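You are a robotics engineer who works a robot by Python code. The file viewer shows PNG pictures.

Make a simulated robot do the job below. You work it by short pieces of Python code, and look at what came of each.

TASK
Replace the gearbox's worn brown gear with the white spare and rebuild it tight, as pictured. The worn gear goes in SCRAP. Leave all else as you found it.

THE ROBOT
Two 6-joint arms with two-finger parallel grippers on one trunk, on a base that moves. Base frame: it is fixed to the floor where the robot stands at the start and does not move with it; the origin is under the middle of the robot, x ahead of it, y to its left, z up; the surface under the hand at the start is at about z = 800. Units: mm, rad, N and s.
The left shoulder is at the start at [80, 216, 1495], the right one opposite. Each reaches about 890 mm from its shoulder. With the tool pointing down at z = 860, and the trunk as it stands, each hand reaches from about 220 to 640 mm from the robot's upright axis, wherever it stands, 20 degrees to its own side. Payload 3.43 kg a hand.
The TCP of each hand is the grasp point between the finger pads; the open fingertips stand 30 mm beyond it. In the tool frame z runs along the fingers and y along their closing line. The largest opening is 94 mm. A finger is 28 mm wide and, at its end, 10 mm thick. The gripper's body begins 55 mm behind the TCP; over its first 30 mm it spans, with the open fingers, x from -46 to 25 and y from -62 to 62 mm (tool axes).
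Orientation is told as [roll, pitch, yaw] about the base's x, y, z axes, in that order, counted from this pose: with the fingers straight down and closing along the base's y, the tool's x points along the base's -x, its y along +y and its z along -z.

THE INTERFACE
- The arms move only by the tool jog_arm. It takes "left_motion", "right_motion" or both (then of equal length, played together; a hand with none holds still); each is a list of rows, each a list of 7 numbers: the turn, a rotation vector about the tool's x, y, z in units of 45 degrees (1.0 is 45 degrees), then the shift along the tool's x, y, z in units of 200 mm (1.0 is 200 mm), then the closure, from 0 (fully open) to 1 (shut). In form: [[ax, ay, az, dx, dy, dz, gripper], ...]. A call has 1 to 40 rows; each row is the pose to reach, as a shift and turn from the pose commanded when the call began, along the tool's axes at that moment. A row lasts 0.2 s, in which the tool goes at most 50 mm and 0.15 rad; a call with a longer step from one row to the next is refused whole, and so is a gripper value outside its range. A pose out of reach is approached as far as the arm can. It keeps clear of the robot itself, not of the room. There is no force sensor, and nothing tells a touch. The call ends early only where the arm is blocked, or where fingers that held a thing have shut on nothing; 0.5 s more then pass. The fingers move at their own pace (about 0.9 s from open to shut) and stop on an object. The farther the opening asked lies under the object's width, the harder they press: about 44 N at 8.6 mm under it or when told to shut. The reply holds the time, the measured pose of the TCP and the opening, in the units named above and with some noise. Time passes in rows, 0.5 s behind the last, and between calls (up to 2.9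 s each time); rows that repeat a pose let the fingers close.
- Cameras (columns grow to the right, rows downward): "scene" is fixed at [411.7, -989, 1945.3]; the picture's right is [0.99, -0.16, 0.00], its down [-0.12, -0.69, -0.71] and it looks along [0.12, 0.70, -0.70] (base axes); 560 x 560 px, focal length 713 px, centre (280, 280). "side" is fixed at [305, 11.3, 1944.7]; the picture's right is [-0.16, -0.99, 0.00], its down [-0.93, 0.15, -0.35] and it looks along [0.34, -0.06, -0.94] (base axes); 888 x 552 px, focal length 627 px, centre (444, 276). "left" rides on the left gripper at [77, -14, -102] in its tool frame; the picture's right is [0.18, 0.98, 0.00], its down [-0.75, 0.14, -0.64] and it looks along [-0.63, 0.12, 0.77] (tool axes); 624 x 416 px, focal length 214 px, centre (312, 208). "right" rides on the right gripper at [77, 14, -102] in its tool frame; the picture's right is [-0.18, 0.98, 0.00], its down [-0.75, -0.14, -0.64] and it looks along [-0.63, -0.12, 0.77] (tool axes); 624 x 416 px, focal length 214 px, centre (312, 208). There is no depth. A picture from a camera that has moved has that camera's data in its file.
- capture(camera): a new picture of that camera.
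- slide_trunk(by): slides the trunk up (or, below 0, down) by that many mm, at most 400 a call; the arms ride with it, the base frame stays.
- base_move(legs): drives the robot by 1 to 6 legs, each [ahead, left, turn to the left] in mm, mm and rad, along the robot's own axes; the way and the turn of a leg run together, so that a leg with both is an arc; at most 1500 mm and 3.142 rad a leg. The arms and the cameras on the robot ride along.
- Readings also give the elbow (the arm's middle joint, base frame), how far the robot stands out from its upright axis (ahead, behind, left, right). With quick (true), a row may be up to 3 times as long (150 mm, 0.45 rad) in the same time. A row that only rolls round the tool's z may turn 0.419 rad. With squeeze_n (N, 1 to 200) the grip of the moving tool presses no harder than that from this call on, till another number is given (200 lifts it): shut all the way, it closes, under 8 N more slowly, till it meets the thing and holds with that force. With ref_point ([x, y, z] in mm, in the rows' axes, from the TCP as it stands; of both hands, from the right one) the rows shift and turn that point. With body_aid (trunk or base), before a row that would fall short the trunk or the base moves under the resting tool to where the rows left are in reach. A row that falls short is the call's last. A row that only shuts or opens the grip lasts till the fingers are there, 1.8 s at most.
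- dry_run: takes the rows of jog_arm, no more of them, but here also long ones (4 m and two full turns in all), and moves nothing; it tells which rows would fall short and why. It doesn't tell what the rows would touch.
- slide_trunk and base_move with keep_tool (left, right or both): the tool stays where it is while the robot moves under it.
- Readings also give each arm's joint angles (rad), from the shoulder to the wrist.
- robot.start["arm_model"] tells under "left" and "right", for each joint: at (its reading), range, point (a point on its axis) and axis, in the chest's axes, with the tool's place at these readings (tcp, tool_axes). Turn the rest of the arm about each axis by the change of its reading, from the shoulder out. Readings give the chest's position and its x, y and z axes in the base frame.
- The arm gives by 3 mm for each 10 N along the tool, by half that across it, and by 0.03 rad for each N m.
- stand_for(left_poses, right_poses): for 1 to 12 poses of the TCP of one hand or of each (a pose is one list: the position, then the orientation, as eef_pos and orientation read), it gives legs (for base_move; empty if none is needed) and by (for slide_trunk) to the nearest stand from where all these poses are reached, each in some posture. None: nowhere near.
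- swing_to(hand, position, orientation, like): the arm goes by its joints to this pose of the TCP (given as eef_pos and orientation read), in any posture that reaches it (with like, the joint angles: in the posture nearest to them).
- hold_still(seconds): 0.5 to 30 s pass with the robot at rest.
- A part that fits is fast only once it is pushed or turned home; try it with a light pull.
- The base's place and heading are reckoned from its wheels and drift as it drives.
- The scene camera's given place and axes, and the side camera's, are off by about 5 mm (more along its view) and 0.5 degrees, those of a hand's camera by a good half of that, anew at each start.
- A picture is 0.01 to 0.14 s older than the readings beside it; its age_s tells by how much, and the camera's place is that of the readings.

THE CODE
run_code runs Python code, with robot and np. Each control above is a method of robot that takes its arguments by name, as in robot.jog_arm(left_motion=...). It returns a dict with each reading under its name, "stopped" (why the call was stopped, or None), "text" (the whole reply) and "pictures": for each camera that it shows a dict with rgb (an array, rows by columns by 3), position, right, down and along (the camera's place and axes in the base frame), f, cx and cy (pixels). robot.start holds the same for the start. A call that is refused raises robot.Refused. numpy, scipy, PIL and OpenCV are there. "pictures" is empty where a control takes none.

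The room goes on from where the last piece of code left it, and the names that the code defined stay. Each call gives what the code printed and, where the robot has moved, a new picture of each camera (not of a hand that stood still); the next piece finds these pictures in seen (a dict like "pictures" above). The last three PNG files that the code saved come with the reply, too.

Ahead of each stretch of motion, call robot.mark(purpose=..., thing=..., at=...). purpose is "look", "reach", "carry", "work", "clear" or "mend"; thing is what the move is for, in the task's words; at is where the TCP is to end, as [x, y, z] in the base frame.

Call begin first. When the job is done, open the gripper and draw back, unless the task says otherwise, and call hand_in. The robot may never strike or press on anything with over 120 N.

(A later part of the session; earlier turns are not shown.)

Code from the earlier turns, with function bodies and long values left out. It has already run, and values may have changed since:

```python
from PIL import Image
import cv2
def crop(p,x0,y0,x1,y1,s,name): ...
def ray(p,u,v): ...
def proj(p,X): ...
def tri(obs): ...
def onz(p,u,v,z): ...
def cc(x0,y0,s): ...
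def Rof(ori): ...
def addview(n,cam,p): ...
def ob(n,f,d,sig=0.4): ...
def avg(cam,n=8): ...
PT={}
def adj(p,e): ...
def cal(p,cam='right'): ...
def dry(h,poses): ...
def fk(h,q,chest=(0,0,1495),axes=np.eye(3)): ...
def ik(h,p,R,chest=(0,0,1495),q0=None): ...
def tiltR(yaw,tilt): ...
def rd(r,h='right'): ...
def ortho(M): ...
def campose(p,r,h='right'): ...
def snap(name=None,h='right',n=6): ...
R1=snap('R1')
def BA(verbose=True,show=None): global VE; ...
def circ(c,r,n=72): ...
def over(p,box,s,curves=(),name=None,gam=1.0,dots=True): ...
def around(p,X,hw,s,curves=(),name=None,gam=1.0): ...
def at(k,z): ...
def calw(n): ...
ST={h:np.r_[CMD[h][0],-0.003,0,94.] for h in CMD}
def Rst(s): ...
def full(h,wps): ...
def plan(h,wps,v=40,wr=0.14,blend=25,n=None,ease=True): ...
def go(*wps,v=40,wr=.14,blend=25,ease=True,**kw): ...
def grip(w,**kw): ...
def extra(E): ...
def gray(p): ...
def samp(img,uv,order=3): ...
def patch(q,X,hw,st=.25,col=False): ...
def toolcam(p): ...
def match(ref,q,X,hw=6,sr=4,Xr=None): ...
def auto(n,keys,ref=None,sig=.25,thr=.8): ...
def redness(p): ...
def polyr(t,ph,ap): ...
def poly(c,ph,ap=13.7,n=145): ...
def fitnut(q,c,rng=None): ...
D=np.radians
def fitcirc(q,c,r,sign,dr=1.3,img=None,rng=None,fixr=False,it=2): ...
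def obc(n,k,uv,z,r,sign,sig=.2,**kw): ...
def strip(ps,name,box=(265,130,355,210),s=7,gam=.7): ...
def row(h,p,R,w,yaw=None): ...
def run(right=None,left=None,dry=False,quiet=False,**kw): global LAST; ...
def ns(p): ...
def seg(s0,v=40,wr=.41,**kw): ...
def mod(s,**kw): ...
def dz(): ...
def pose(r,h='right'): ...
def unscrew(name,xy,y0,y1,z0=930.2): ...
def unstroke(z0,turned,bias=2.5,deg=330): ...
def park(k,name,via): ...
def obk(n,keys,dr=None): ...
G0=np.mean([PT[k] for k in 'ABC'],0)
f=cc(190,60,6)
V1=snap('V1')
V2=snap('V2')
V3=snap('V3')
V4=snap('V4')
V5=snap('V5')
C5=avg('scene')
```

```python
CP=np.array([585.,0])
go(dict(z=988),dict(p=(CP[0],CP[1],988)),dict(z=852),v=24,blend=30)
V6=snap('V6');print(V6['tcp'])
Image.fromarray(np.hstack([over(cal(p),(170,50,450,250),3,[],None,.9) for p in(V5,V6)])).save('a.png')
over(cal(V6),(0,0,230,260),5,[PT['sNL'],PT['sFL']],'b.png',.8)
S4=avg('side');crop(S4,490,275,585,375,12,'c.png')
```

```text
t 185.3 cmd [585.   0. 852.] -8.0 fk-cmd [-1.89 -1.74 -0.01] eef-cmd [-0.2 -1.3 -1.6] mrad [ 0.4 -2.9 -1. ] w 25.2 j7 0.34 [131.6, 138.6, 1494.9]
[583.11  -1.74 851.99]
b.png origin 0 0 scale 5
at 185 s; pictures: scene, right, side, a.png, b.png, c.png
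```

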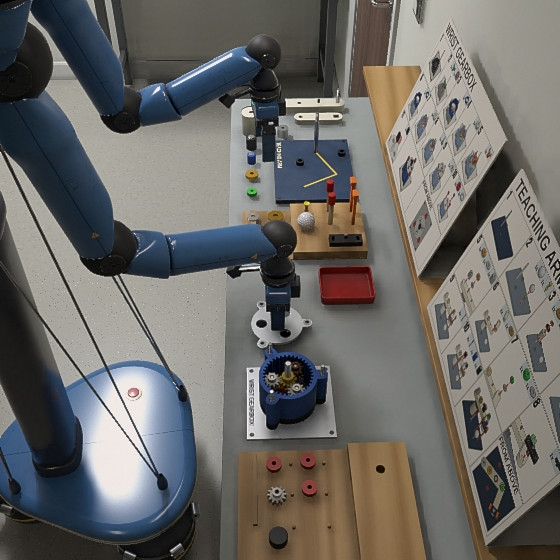

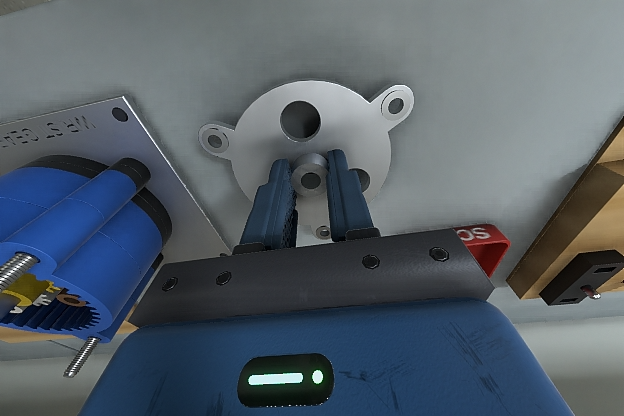

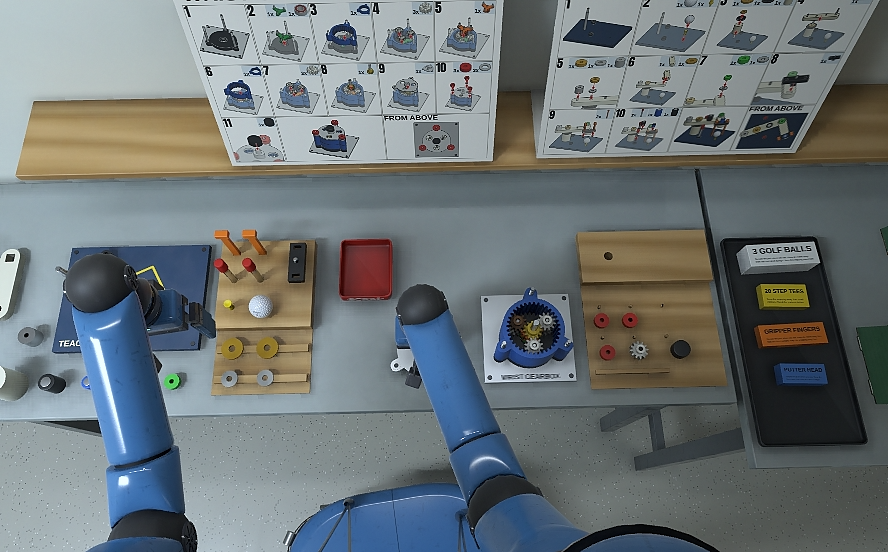

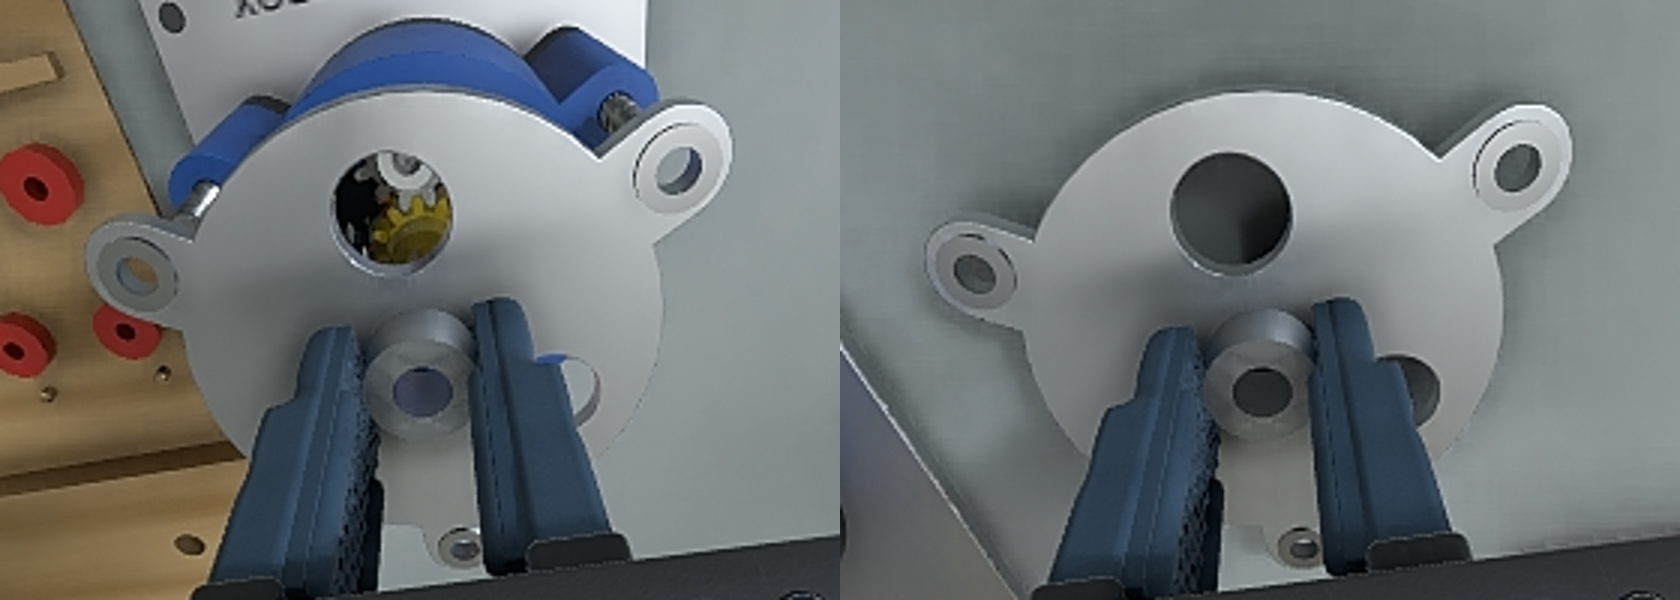

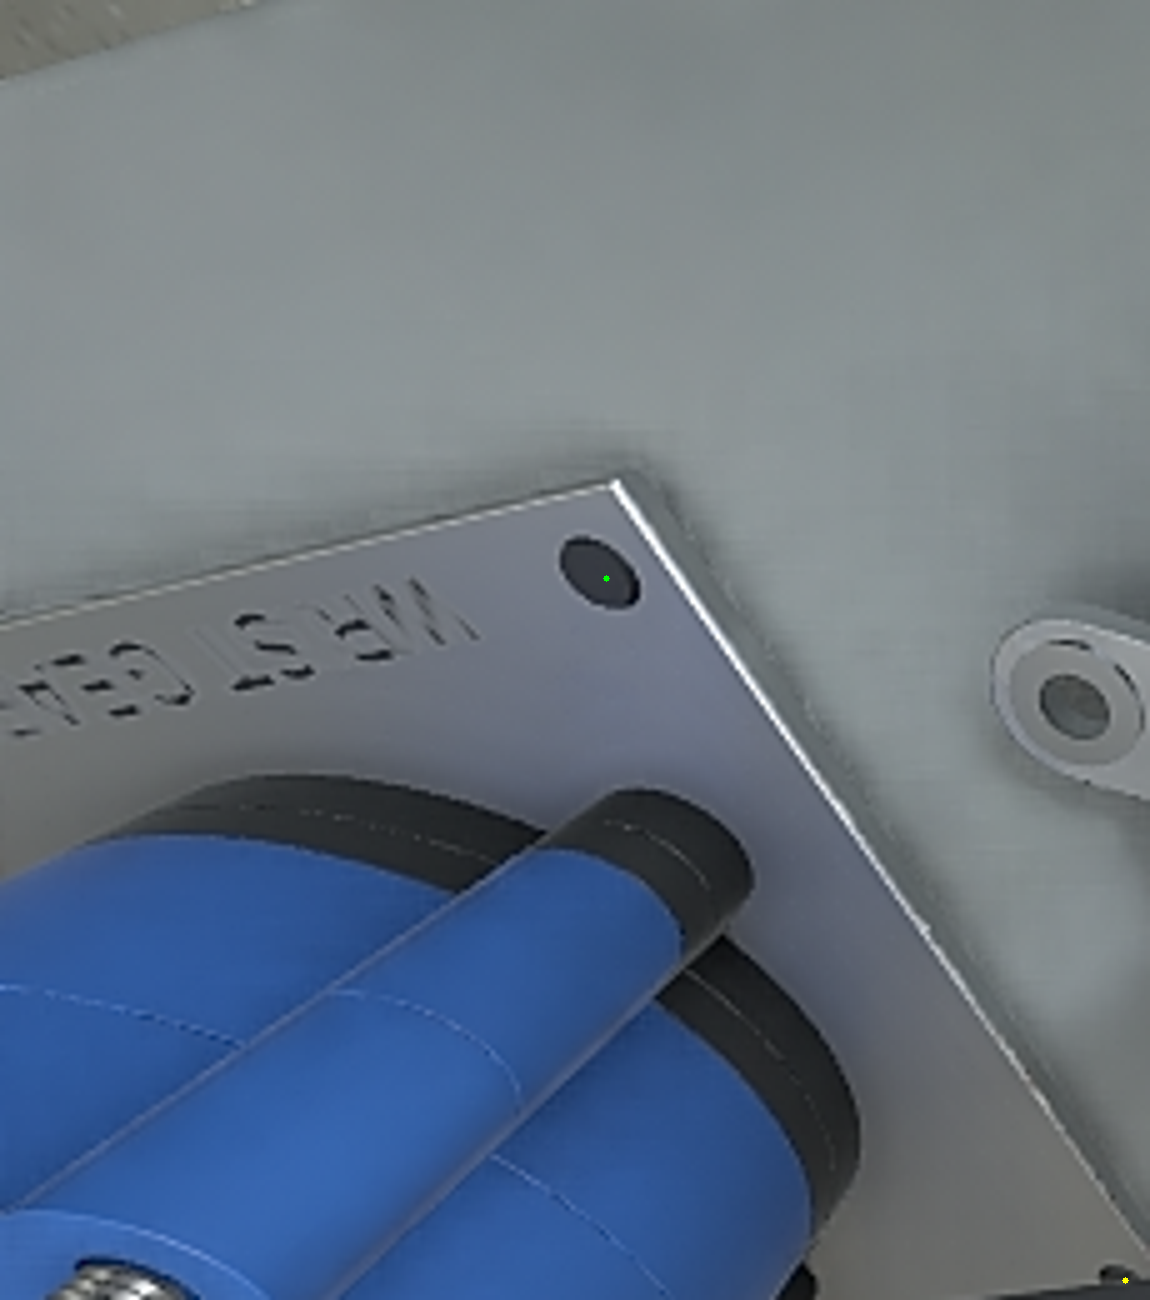

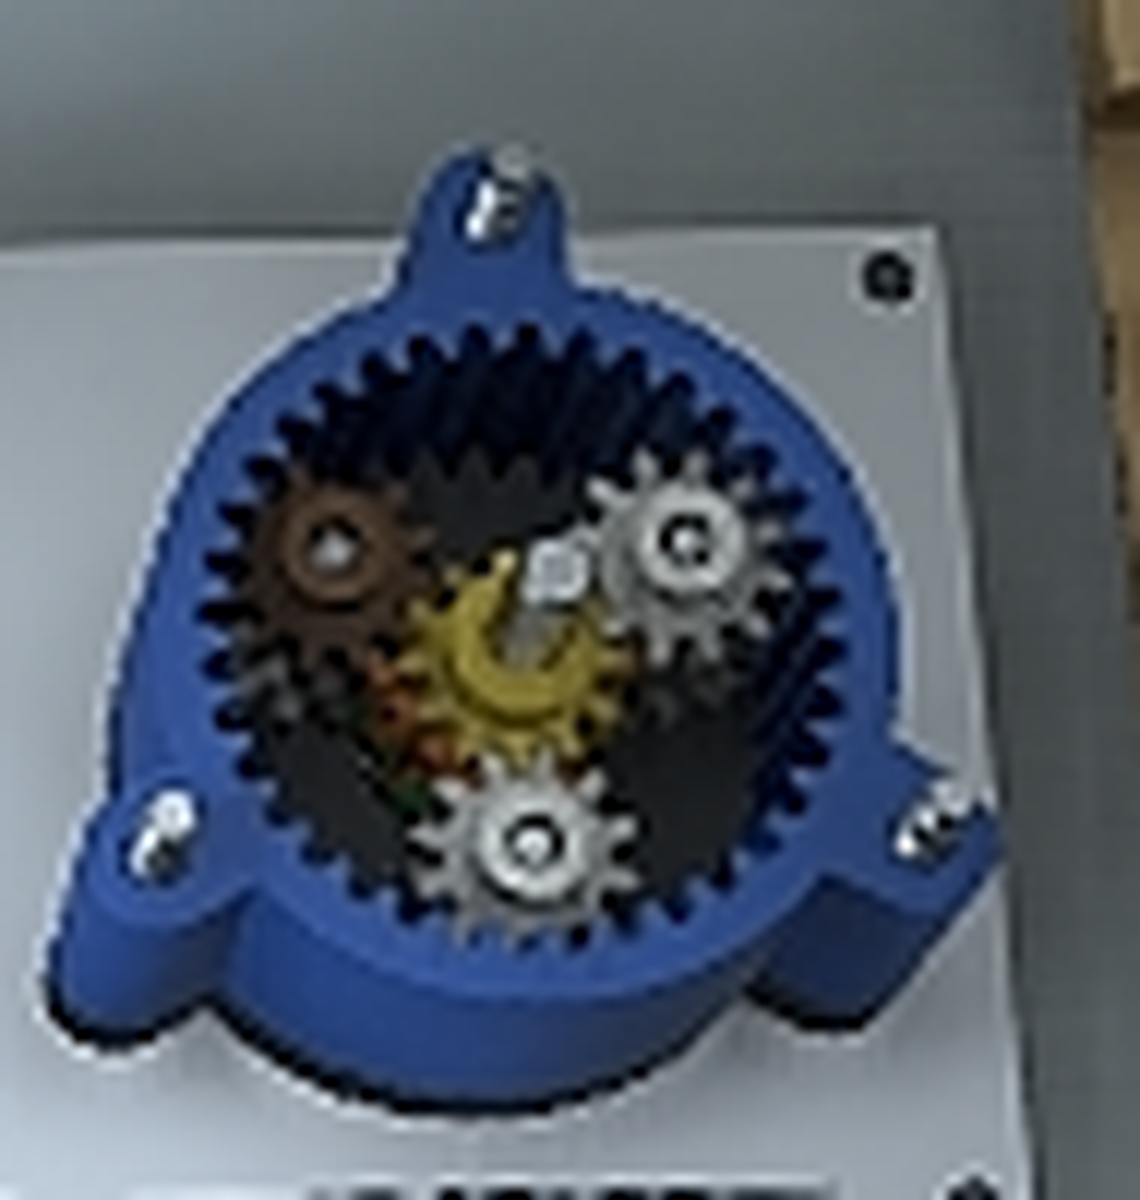

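```python
go(dict(z=839.5),v=4);V7=snap()
go(dict(z=835.8),v=1.5);V8=snap()
Image.fromarray(np.hstack([over(cal(p),(170,50,450,250),3,[],None,.9) for p in(V7,V8)])).save('a.png')
```

```text
t 186.6 cmd [585.    0.  839.5] -8.0 fk-cmd [-1.72 -0.92  0.1 ] eef-cmd [-1.  -0.5 -0.8] mrad [ 0.6 -3.8 -1. ] w 25.2 j7 0.342 [131.7, 138.6, 1494.9]
t 187.7 cmd [585.    0.  835.8] -8.0 fk-cmd [-0.55 -0.68  2.96] eef-cmd [-0.4 -1.1  2.2] mrad [ 0.4 -2.9  1. ] w 25.2 j7 0.34 [129.0, 140.0, 1494.0]
at 188 s; pictures: scene, right, side, a.png
```

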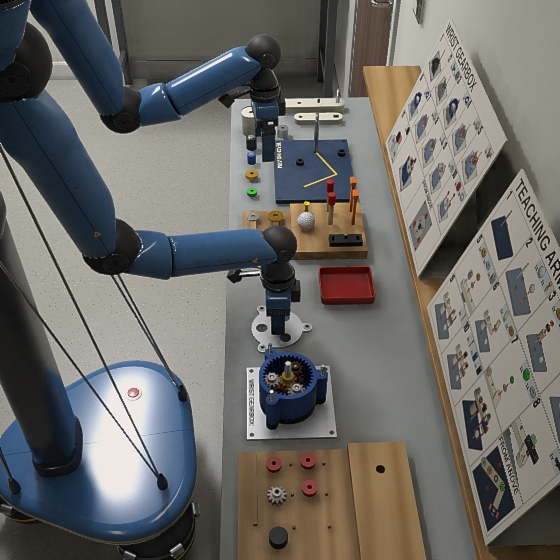

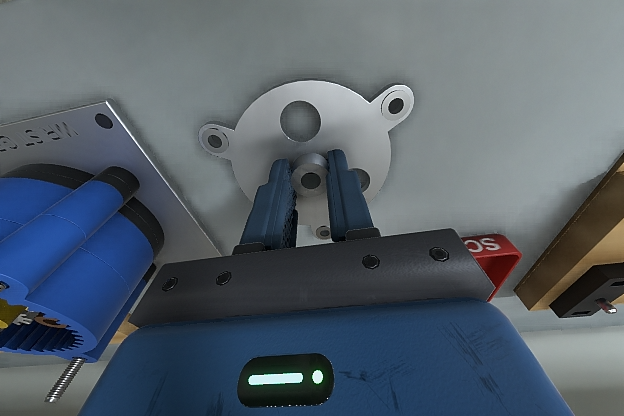

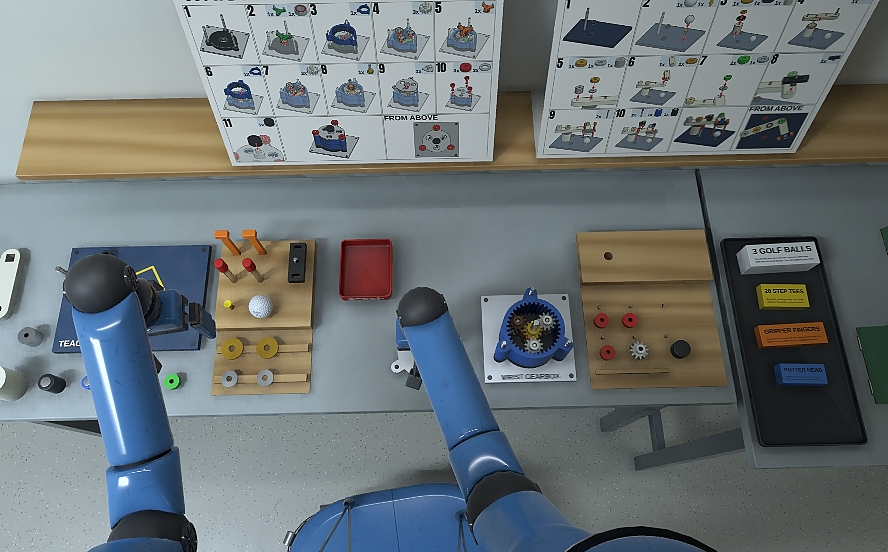

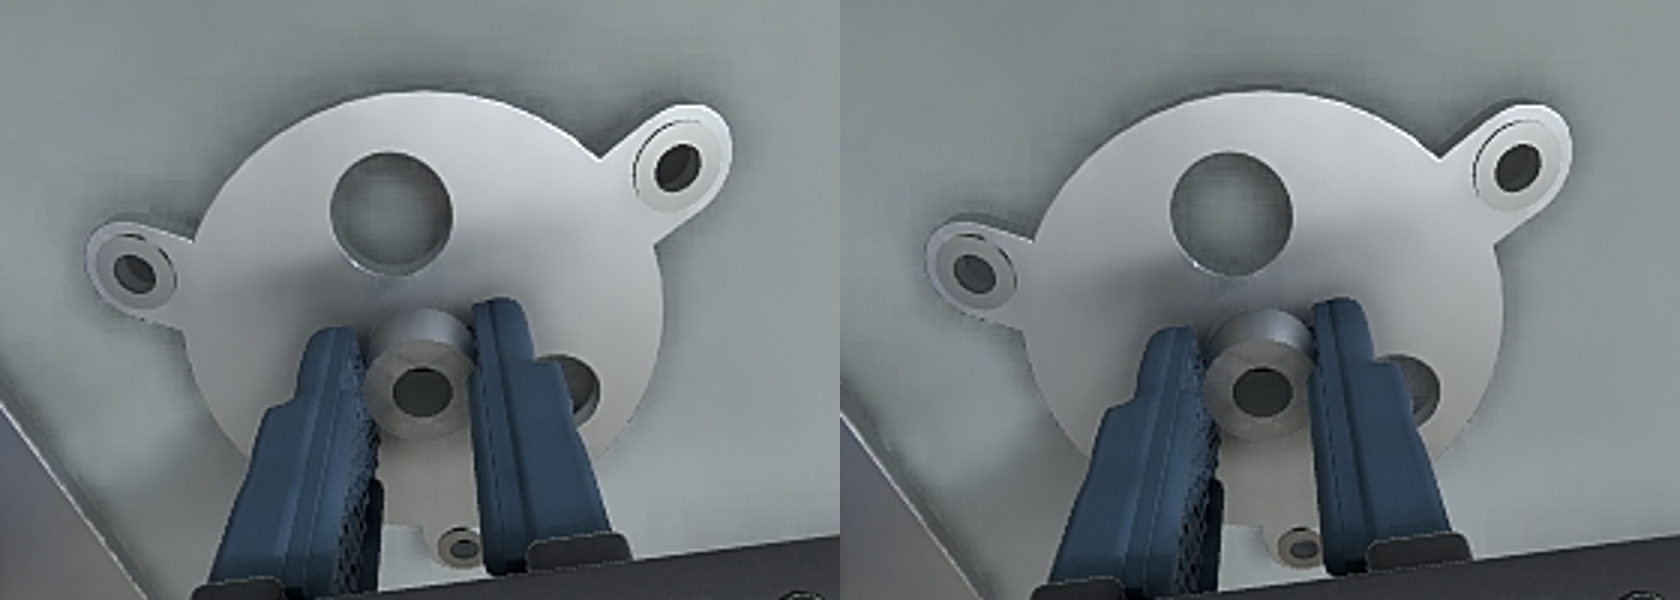

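```python
robot.mark(purpose='clear',thing="gearbox's cover",at=[585,0,880])
s=mod(ST['right'],z=838.5);run([s,mod(s,w=38)])
V9=snap('V9');COVP=(ST['right'].copy(),V9['tcp'].copy())
robot.mark(purpose='reach',thing="worn brown gear",at=[584.5,-173,905])
go(dict(z=880),dict(p=(590,-20,968),yaw=D(15)),dict(p=(612,-130,962),yaw=D(51.7)),blend=30)
W0=snap('W0',n=10)
Image.fromarray(np.hstack([over(cal(p),(170,50,450,250),3,[],None,.9) for p in(V8,V9)])).save('a.png')
around(cal(W0),np.r_[G0[:2],880],85,8,[PT[k] for k in['pinB','pinN','pinR','SH','A','B','C']],'b.png',.6)
```

```text
t 188.6 cmd [585.    0.  838.5] -8.0 fk-cmd [-1.83 -0.95 -0.5 ] eef-cmd [-0.2 -0.9 -0.8] mrad [ 0.  -0.9 -1. ] w 38.4 j7 0.342 [129.7, 138.5, 1495.3]
t 191.3 cmd [ 612. -130.  962.] 51.7 fk-cmd [-1.52 -0.33 -0.89] eef-cmd [-1.1  0.3 -2.9] mrad [-1.8  2.3  2.6] w 38.4 j7 -1.035 [129.7, 138.3, 1495.3]
b.png origin 197 -43 scale 8
at 191 s; pictures: scene, right, side, a.png, b.png
```

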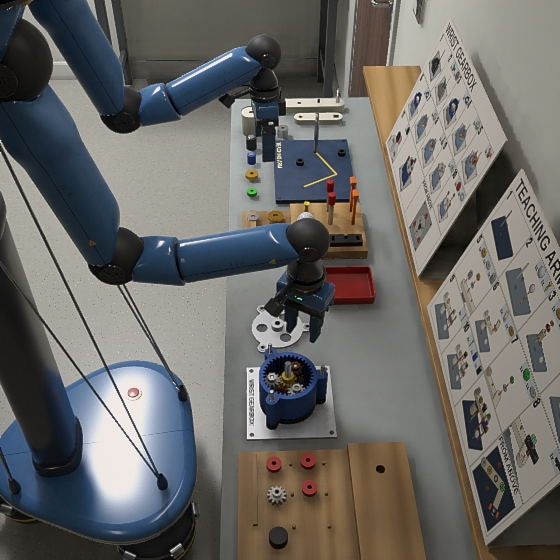

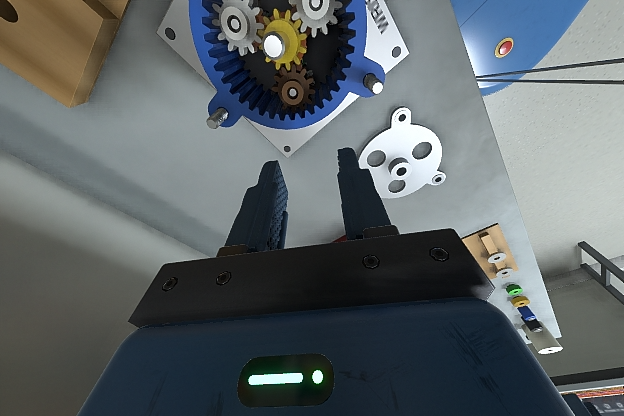

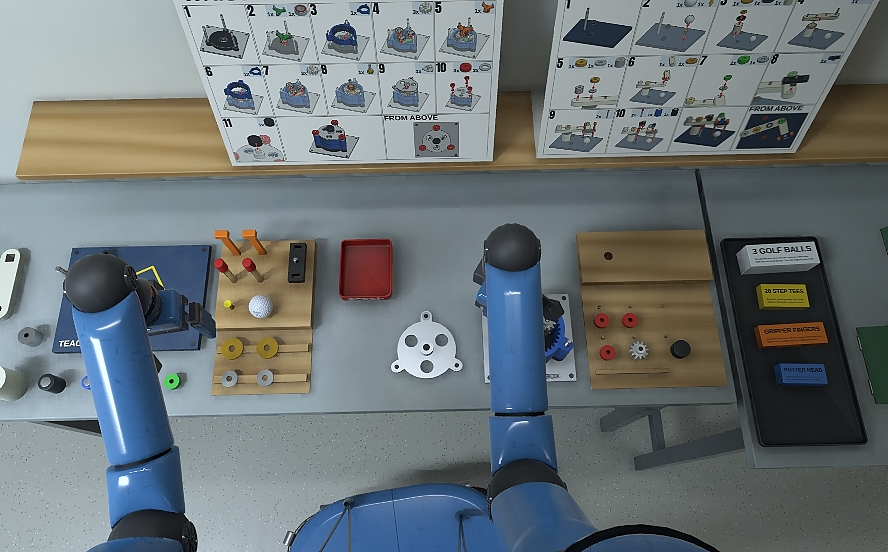

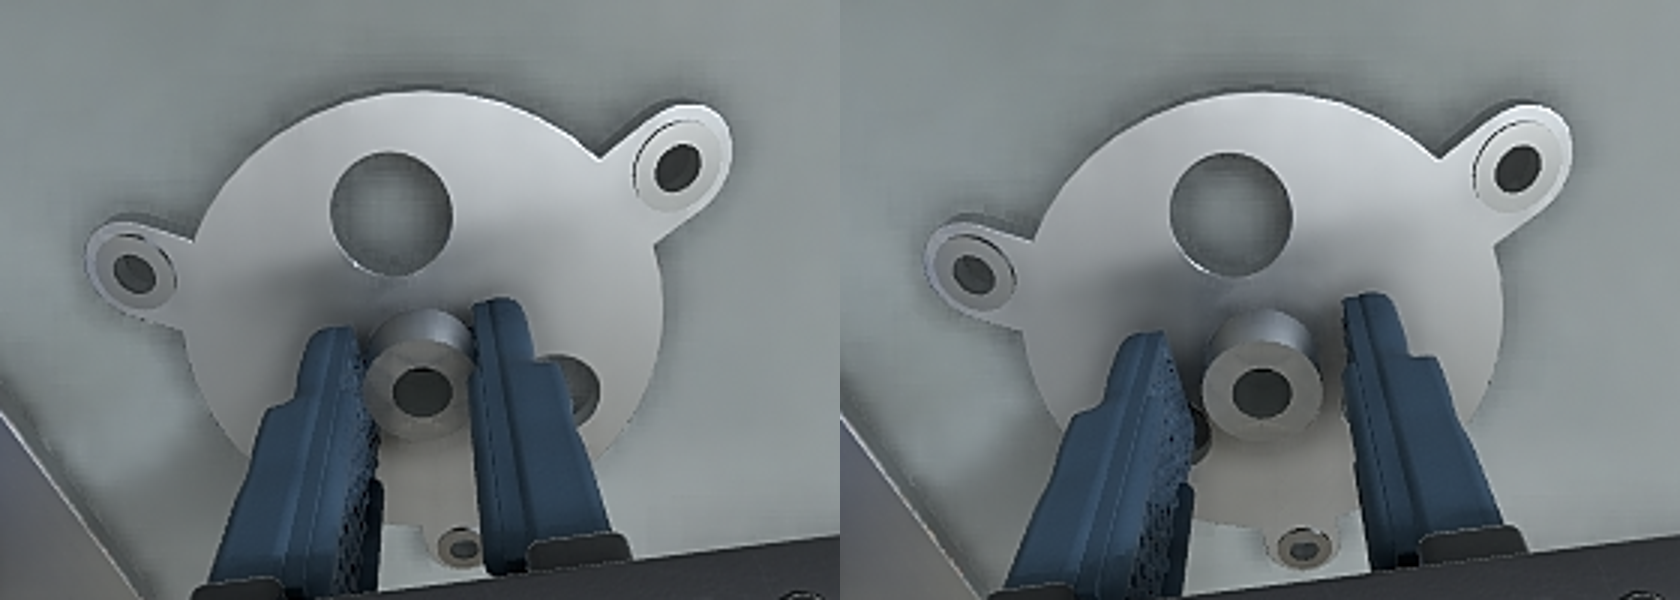

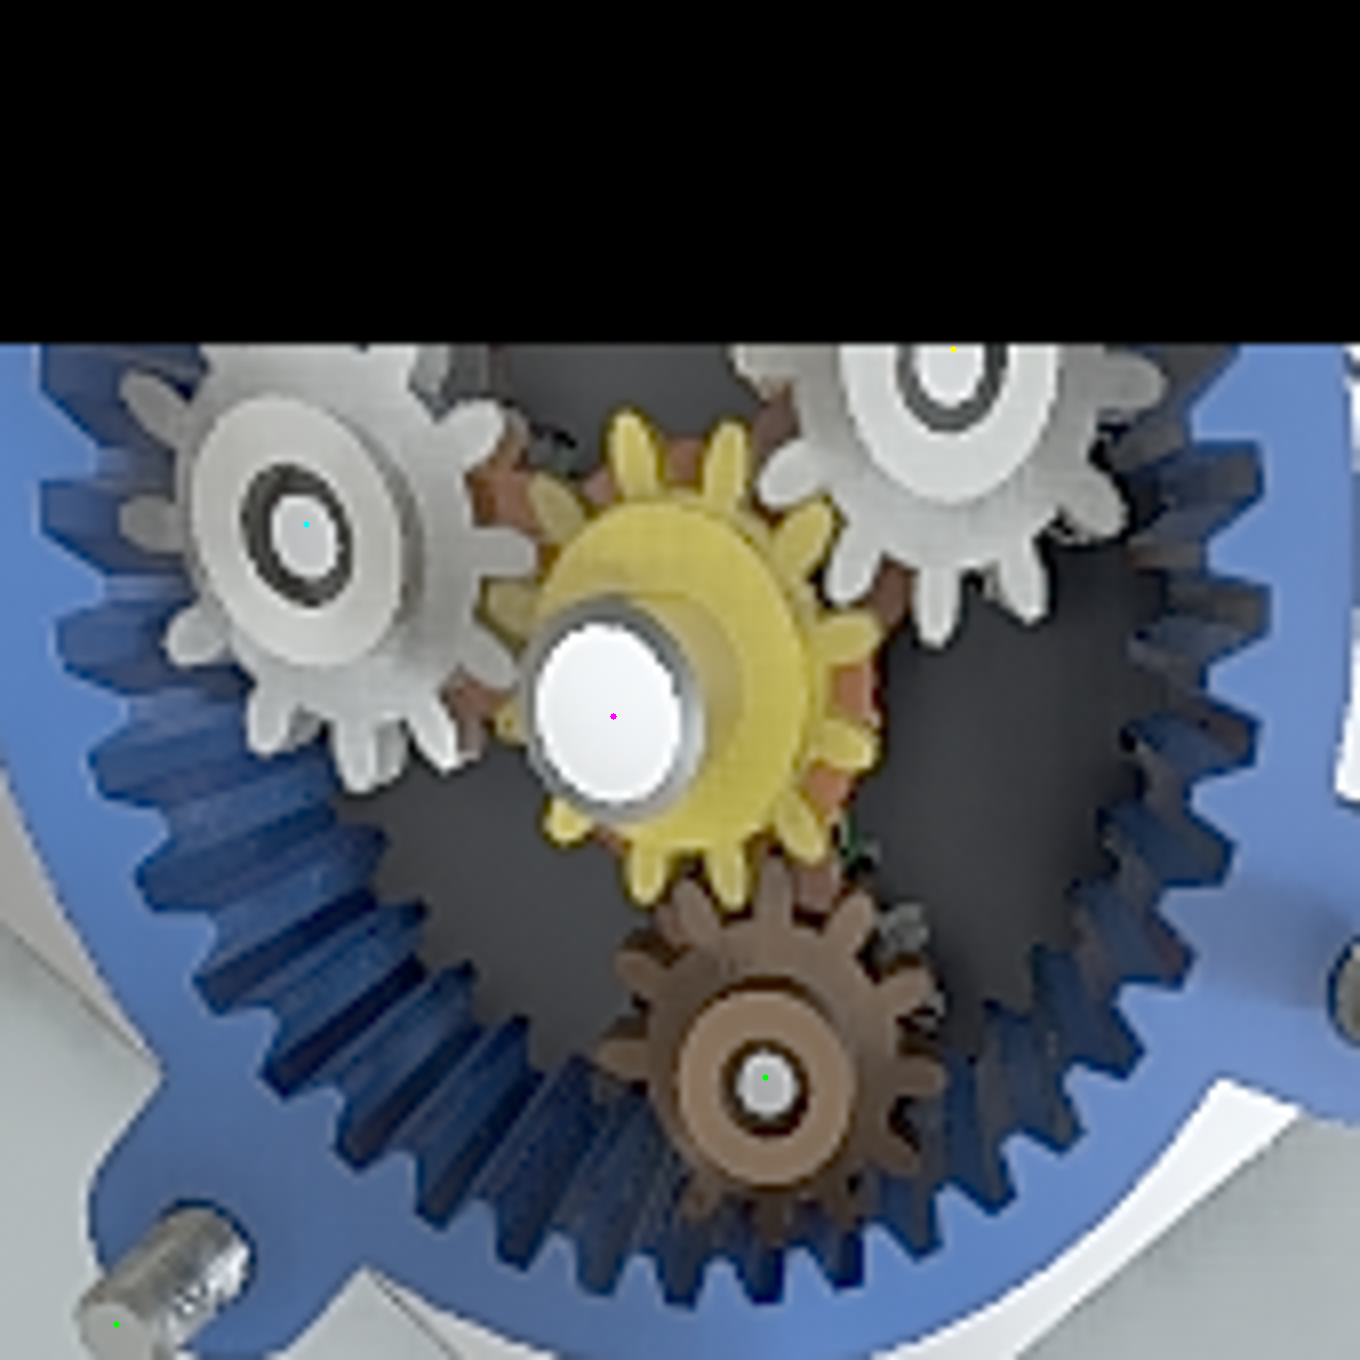

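```python
obk('W0',['sNL','sFL','pinB','pinR'],dr=1.5);obc('W0','SH',cc(197,-43,8)(608,713),922.7,4.7,-1)
ob('W0',cc(197,-43,8),dict(A=(108,1331)),.4)
BA(show=['pinB','pinR','pinN','SH','SP'])
def gearcurve(c,ph,N=12):
    pr=[(11.9,-15),(11.9,-7.5),(14,-7.2),(15,-6.3),(16.3,-4.4),(17.5,-1.8),(17.5,1.8),(16.3,4.4),(15,6.3),(14,7.2),(11.9,7.5)]
    return np.array([[c[0]+r*np.cos(D(ph+30*i+a)),c[1]+r*np.sin(D(ph+30*i+a)),c[2]] for i in range(N) for r,a in pr])
def phase(q,c,N=12,rs=(13.5,16.5),img=None,rng=None):
    img=gray(q) if img is None else img
    t=np.linspace(0,2*np.pi,720,endpoint=False);rr=np.linspace(*rs,7);d=np.stack([np.cos(t),np.sin(t),0*t],1)
    v=samp(img,proj(q,np.asarray(c,float)+d[:,None]*rr[None,:,None])).mean(1)
    from scipy.ndimage import uniform_filter1d
    v=v-uniform_filter1d(v,720//N,mode='wrap');w=np.ones(720) if rng is None else rng(np.degrees(t))*1.
    z=(v*w*np.exp(1j*N*t)).sum()/w.sum();return (np.degrees(np.angle(z))/N)%(360/N),abs(z)
q=calw('W0')
for z in (881,882,883): print('brown hub',fitcirc(q,at('pinB',z),8,-1),'R hub',fitcirc(q,at('pinR',z),8,-1))
for z in (874,878,882): print('sun hub',fitcirc(q,np.r_[G0[:2],z],11,-1))
print('spare hub',fitcirc(calw('N8'),PT['SP'],8,-1))
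phB=phase(q,at('pinB',872),img=redness(q))[0];phS=phase(q,np.r_[G0[:2],872],img=q['rgbf'][...,1]-q['rgbf'][...,2])[0];phR=phase(q,at('pinR',872))[0]
phP=phase(calw('N8'),at('SP',815.5))[0]
print(phB,phS,phR,'ring tooth',phase(q,np.r_[G0[:2],889],36,(44,46.5),rng=lambda a:(a<140)|(a>300)),'spare',phP,np.degrees(np.arctan2(*(PT['pinB']-G0)[1::-1])))
over(q,(195,0,370,135),9,[gearcurve(at('pinB',872),phB),gearcurve(np.r_[G0[:2],872],phS),gearcurve(at('pinR',872),phR),circ(np.r_[G0[:2],889],43,200)],'a.png',.6)
Image.fromarray(np.hstack([around(calw(n),at('SP',815),42,9,[gearcurve(at('SP',815.5),phP),gearcurve(at('SP',803.7),phP),circ(PT['SP'],8)],None,.9) for n in('N8','R8')])).save('b.png')
```

```text
W0 sNL [-0.31 -0.72] 4.36 0.05
W0 sFL [ 0.33 -0.01] 4.25 0.05
W0 pinB [0.16 0.86] 2.56 0.05
W0 pinR [-0.21  1.57] 2.55 0.05
W0 SH [0.02 0.47] 4.55 0.05
odo [ 2.4   2.63 -0.37]
side [-0.79  0.76 -3.79] [ 0.02 -0.06  0.27] +- [2.84 3.07 2.76] [0.16 0.15 0.15]
scene [-0.5   0.3  -2.92] [-0.21  0.59  0.17] +- [3.93 3.99 2.74] [0.17 0.17 0.15]
right [ 1.38 -0.74  3.06] [-0.14 -0.17  0.26] +- [0.14 0.47 0.59] [0.05 0.05 0.05]
left [-2.67 -1.36 -0.54] [ 0.19  0.07 -0.12] +- [1.12 1.35 1.37] [0.18 0.15 0.17]
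SH [ 570.4  -190.56  922.59] [0.14 0.14 0.78]
SP [ 515.58 -387.68  825.37] [0.21 0.21 0.79]
pinB [ 588.95 -167.23  882.26] [0.14 0.13 0.77]
pinN [ 540.89 -186.65  882.52] [0.15 0.13 0.79]
pinR [ 581.77 -218.42  882.06] [0.11 0.11 0.75]
S0 rms 0.15  {}
C0 rms 0.18  {}
R0 rms 0.32 [ 0.    0.16 -0.21 -0.35  0.18 -0.09] {}
L0 rms 0.35 [-0.03 -0.02 -0.    0.08  0.03 -0.05] {'wN': [1.1, 0.3]}
R1 rms 0.16 [-0.08  0.61  0.19 -1.84 -0.05 -0.06] {}
R2 rms 0.24 [-0.03 -0.09  0.18  0.09  0.54 -0.28] {}
R3 rms 0.28 [ 0.07  0.39 -0.32 -0.26  0.32 -0.63] {'pinN': [-0.2, -0.9]}
R5 rms 0.12 [-0.37  0.58 -0.08 -0.85 -0.36 -0.17] {}
R7 rms 0.11 [-0.04 -0.15  0.15 -0.15  0.04 -0.2 ] {}
R8 rms 0.28 [ 0.22  0.28  0.03 -0.24  0.35  0.05] {}
R10 rms 0.23 [-0.14 -0.14 -0.63  0.79  0.64 -0.42] {}
N2 rms 0.28 [ 0.37  0.17  0.27  0.46 -0.6   1.13] {}
N3 rms 0.25 [-0.1  -0.26  0.21  0.14 -0.11  0.36] {}
N6 rms 0.35 [ 0.03 -0.3  -0.15  0.04 -0.6   0.82] {}
N7 rms 0.23 [ 0.03  0.03  0.35  0.17  0.35 -0.56] {}
N8 rms 0.15 [-0.18 -0.53 -0.05  0.42 -0.41  0.15] {}
A0 rms 0.15 [ 0.22 -0.2   0.06 -0.01  0.7   0.18] {}
A1 rms 0.13 [ 0.67  0.13  0.03 -0.09  0.05  1.01] {}
PA rms 0.07 [ 0.01 -0.31 -0.23  0.33 -0.01  0.04] {}
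B0 rms 0.3 [-0.29  0.49  0.57 -0.56 -0.22 -0.46] {}
B1 rms 0.15 [ 0.01 -0.64 -0.03  0.79  0.02 -0.47] {}
V0 rms 0.29 [ 0.02 -0.02 -0.31  0.88  0.29 -0.78] {'wN': [0.2, 0.9]}
W0 rms 0.39 [ 0.18 -0.18 -0.14 -0.12 -0.86  1.37] {}
brown hub (array([ 589.64, -166.67,  881.  ]), np.float64(8.1905209928613), np.float64(0.053909927813084124)) R hub (array([ 582.53, -218.94,  881.  ]), np.float64(8.144001709312445), np.float64(0.04818658755379879))
brown hub (array([ 589.43, -166.74,  882.  ]), np.float64(8.140597798122576), np.float64(0.05238695462181031)) R hub (array([ 582.36, -218.72,  882.  ]), np.float64(8.10157600224812), np.float64(0.050469457471797874))
brown hub (array([ 589.22, -166.82,  883.  ]), np.float64(8.095052635987866), np.float64(0.052127493544989356)) R hub (array([ 582.19, -218.5 ,  883.  ]), np.float64(8.053676448951165), np.float64(0.049277668597364155))
sun hub (array([ 571.66, -191.66,  874.  ]), np.float64(11.813111812035057), np.float64(0.09896854945795752))
sun hub (array([ 571.25, -191.4 ,  878.  ]), np.float64(11.57467238655034), np.float64(0.09108463260618382))
sun hub (array([ 570.84, -191.16,  882.  ]), np.float64(11.322301990934093), np.float64(0.09025300026660155))
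spare hub (array([ 515.59, -387.69,  825.37]), np.float64(8.044909339911184), np.float64(0.052951965615547714))
8.082675960941483 22.375975253490168 6.5411588821212945 ring tooth (np.float64(2.1885639349711727), np.float64(19.818063245518523)) spare 23.32420261261019 51.58364513829414
a.png origin 195 0 scale 9
at 191 s; pictures: a.png, b.png
```

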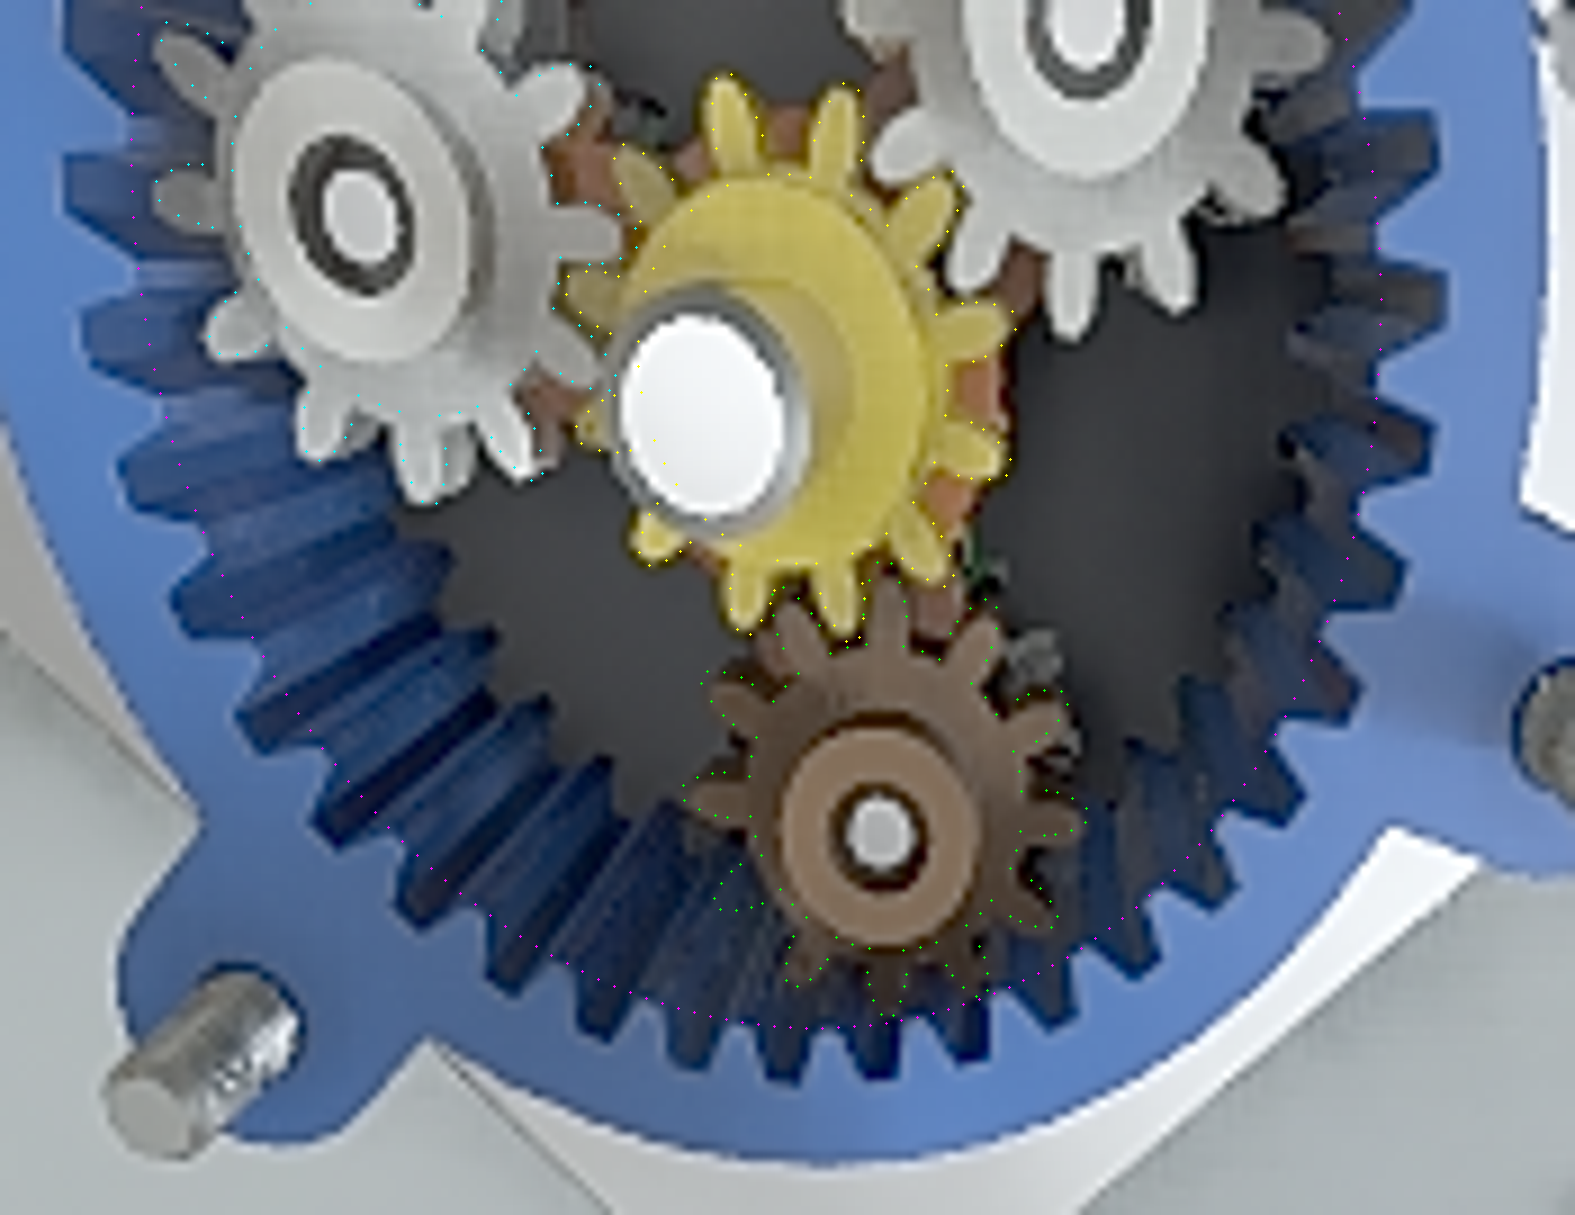

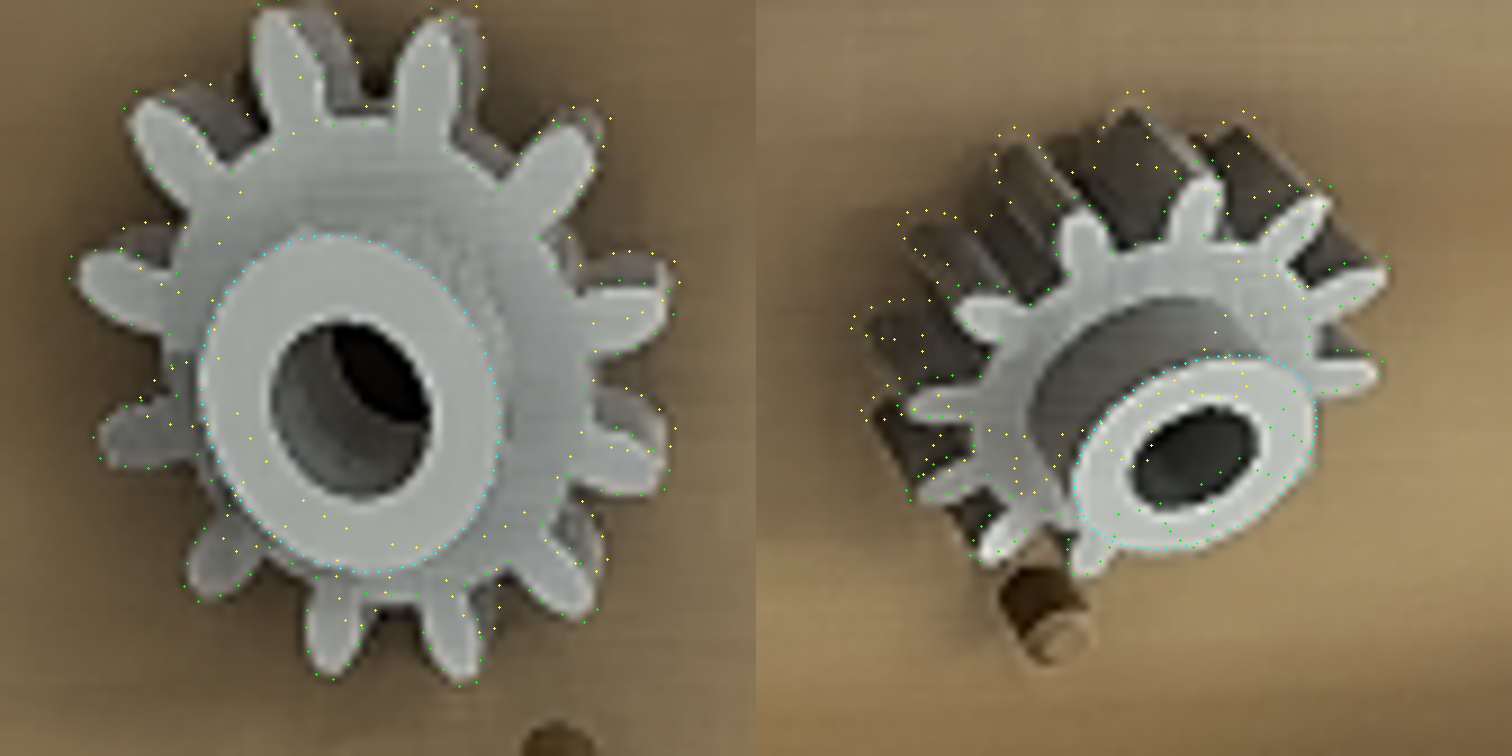

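```python
def planeview(T,x,ys,zs,st=.1):
    Y,Z=np.meshgrid(np.arange(*ys,st),np.arange(*zs,st));uv=proj(T,np.stack([x+0*Y,Y,Z],-1))
    a=np.stack([samp(T['rgbf'][...,i].astype(float),uv) for i in range(3)],-1);a=(255*np.clip(a/255,0,1)**.55).astype(np.uint8).copy()
    for y in range(int(np.ceil(ys[0]/5)*5),int(ys[1]),5):
        for z in range(int(np.ceil(zs[0]/5)*5),int(zs[1]),5): cv2.circle(a,(int((y-ys[0])/st),int((z-zs[0])/st)),2 if(y%10==0 and z%10==0) else 1,(255,0,0),-1)
    return a
Image.fromarray(planeview(toolcam(V9),13.8,(-50,50),(-30,40),.07)).save('a.png')
Image.fromarray(planeview(toolcam(R1),13.8,(-75,75),(-30,40),.1)).save('b.png')
C6=avg('scene');crop(C6,250,290,345,410,11,'c.png')
```

```text
at 191 s; pictures: a.png, b.png, c.png
```

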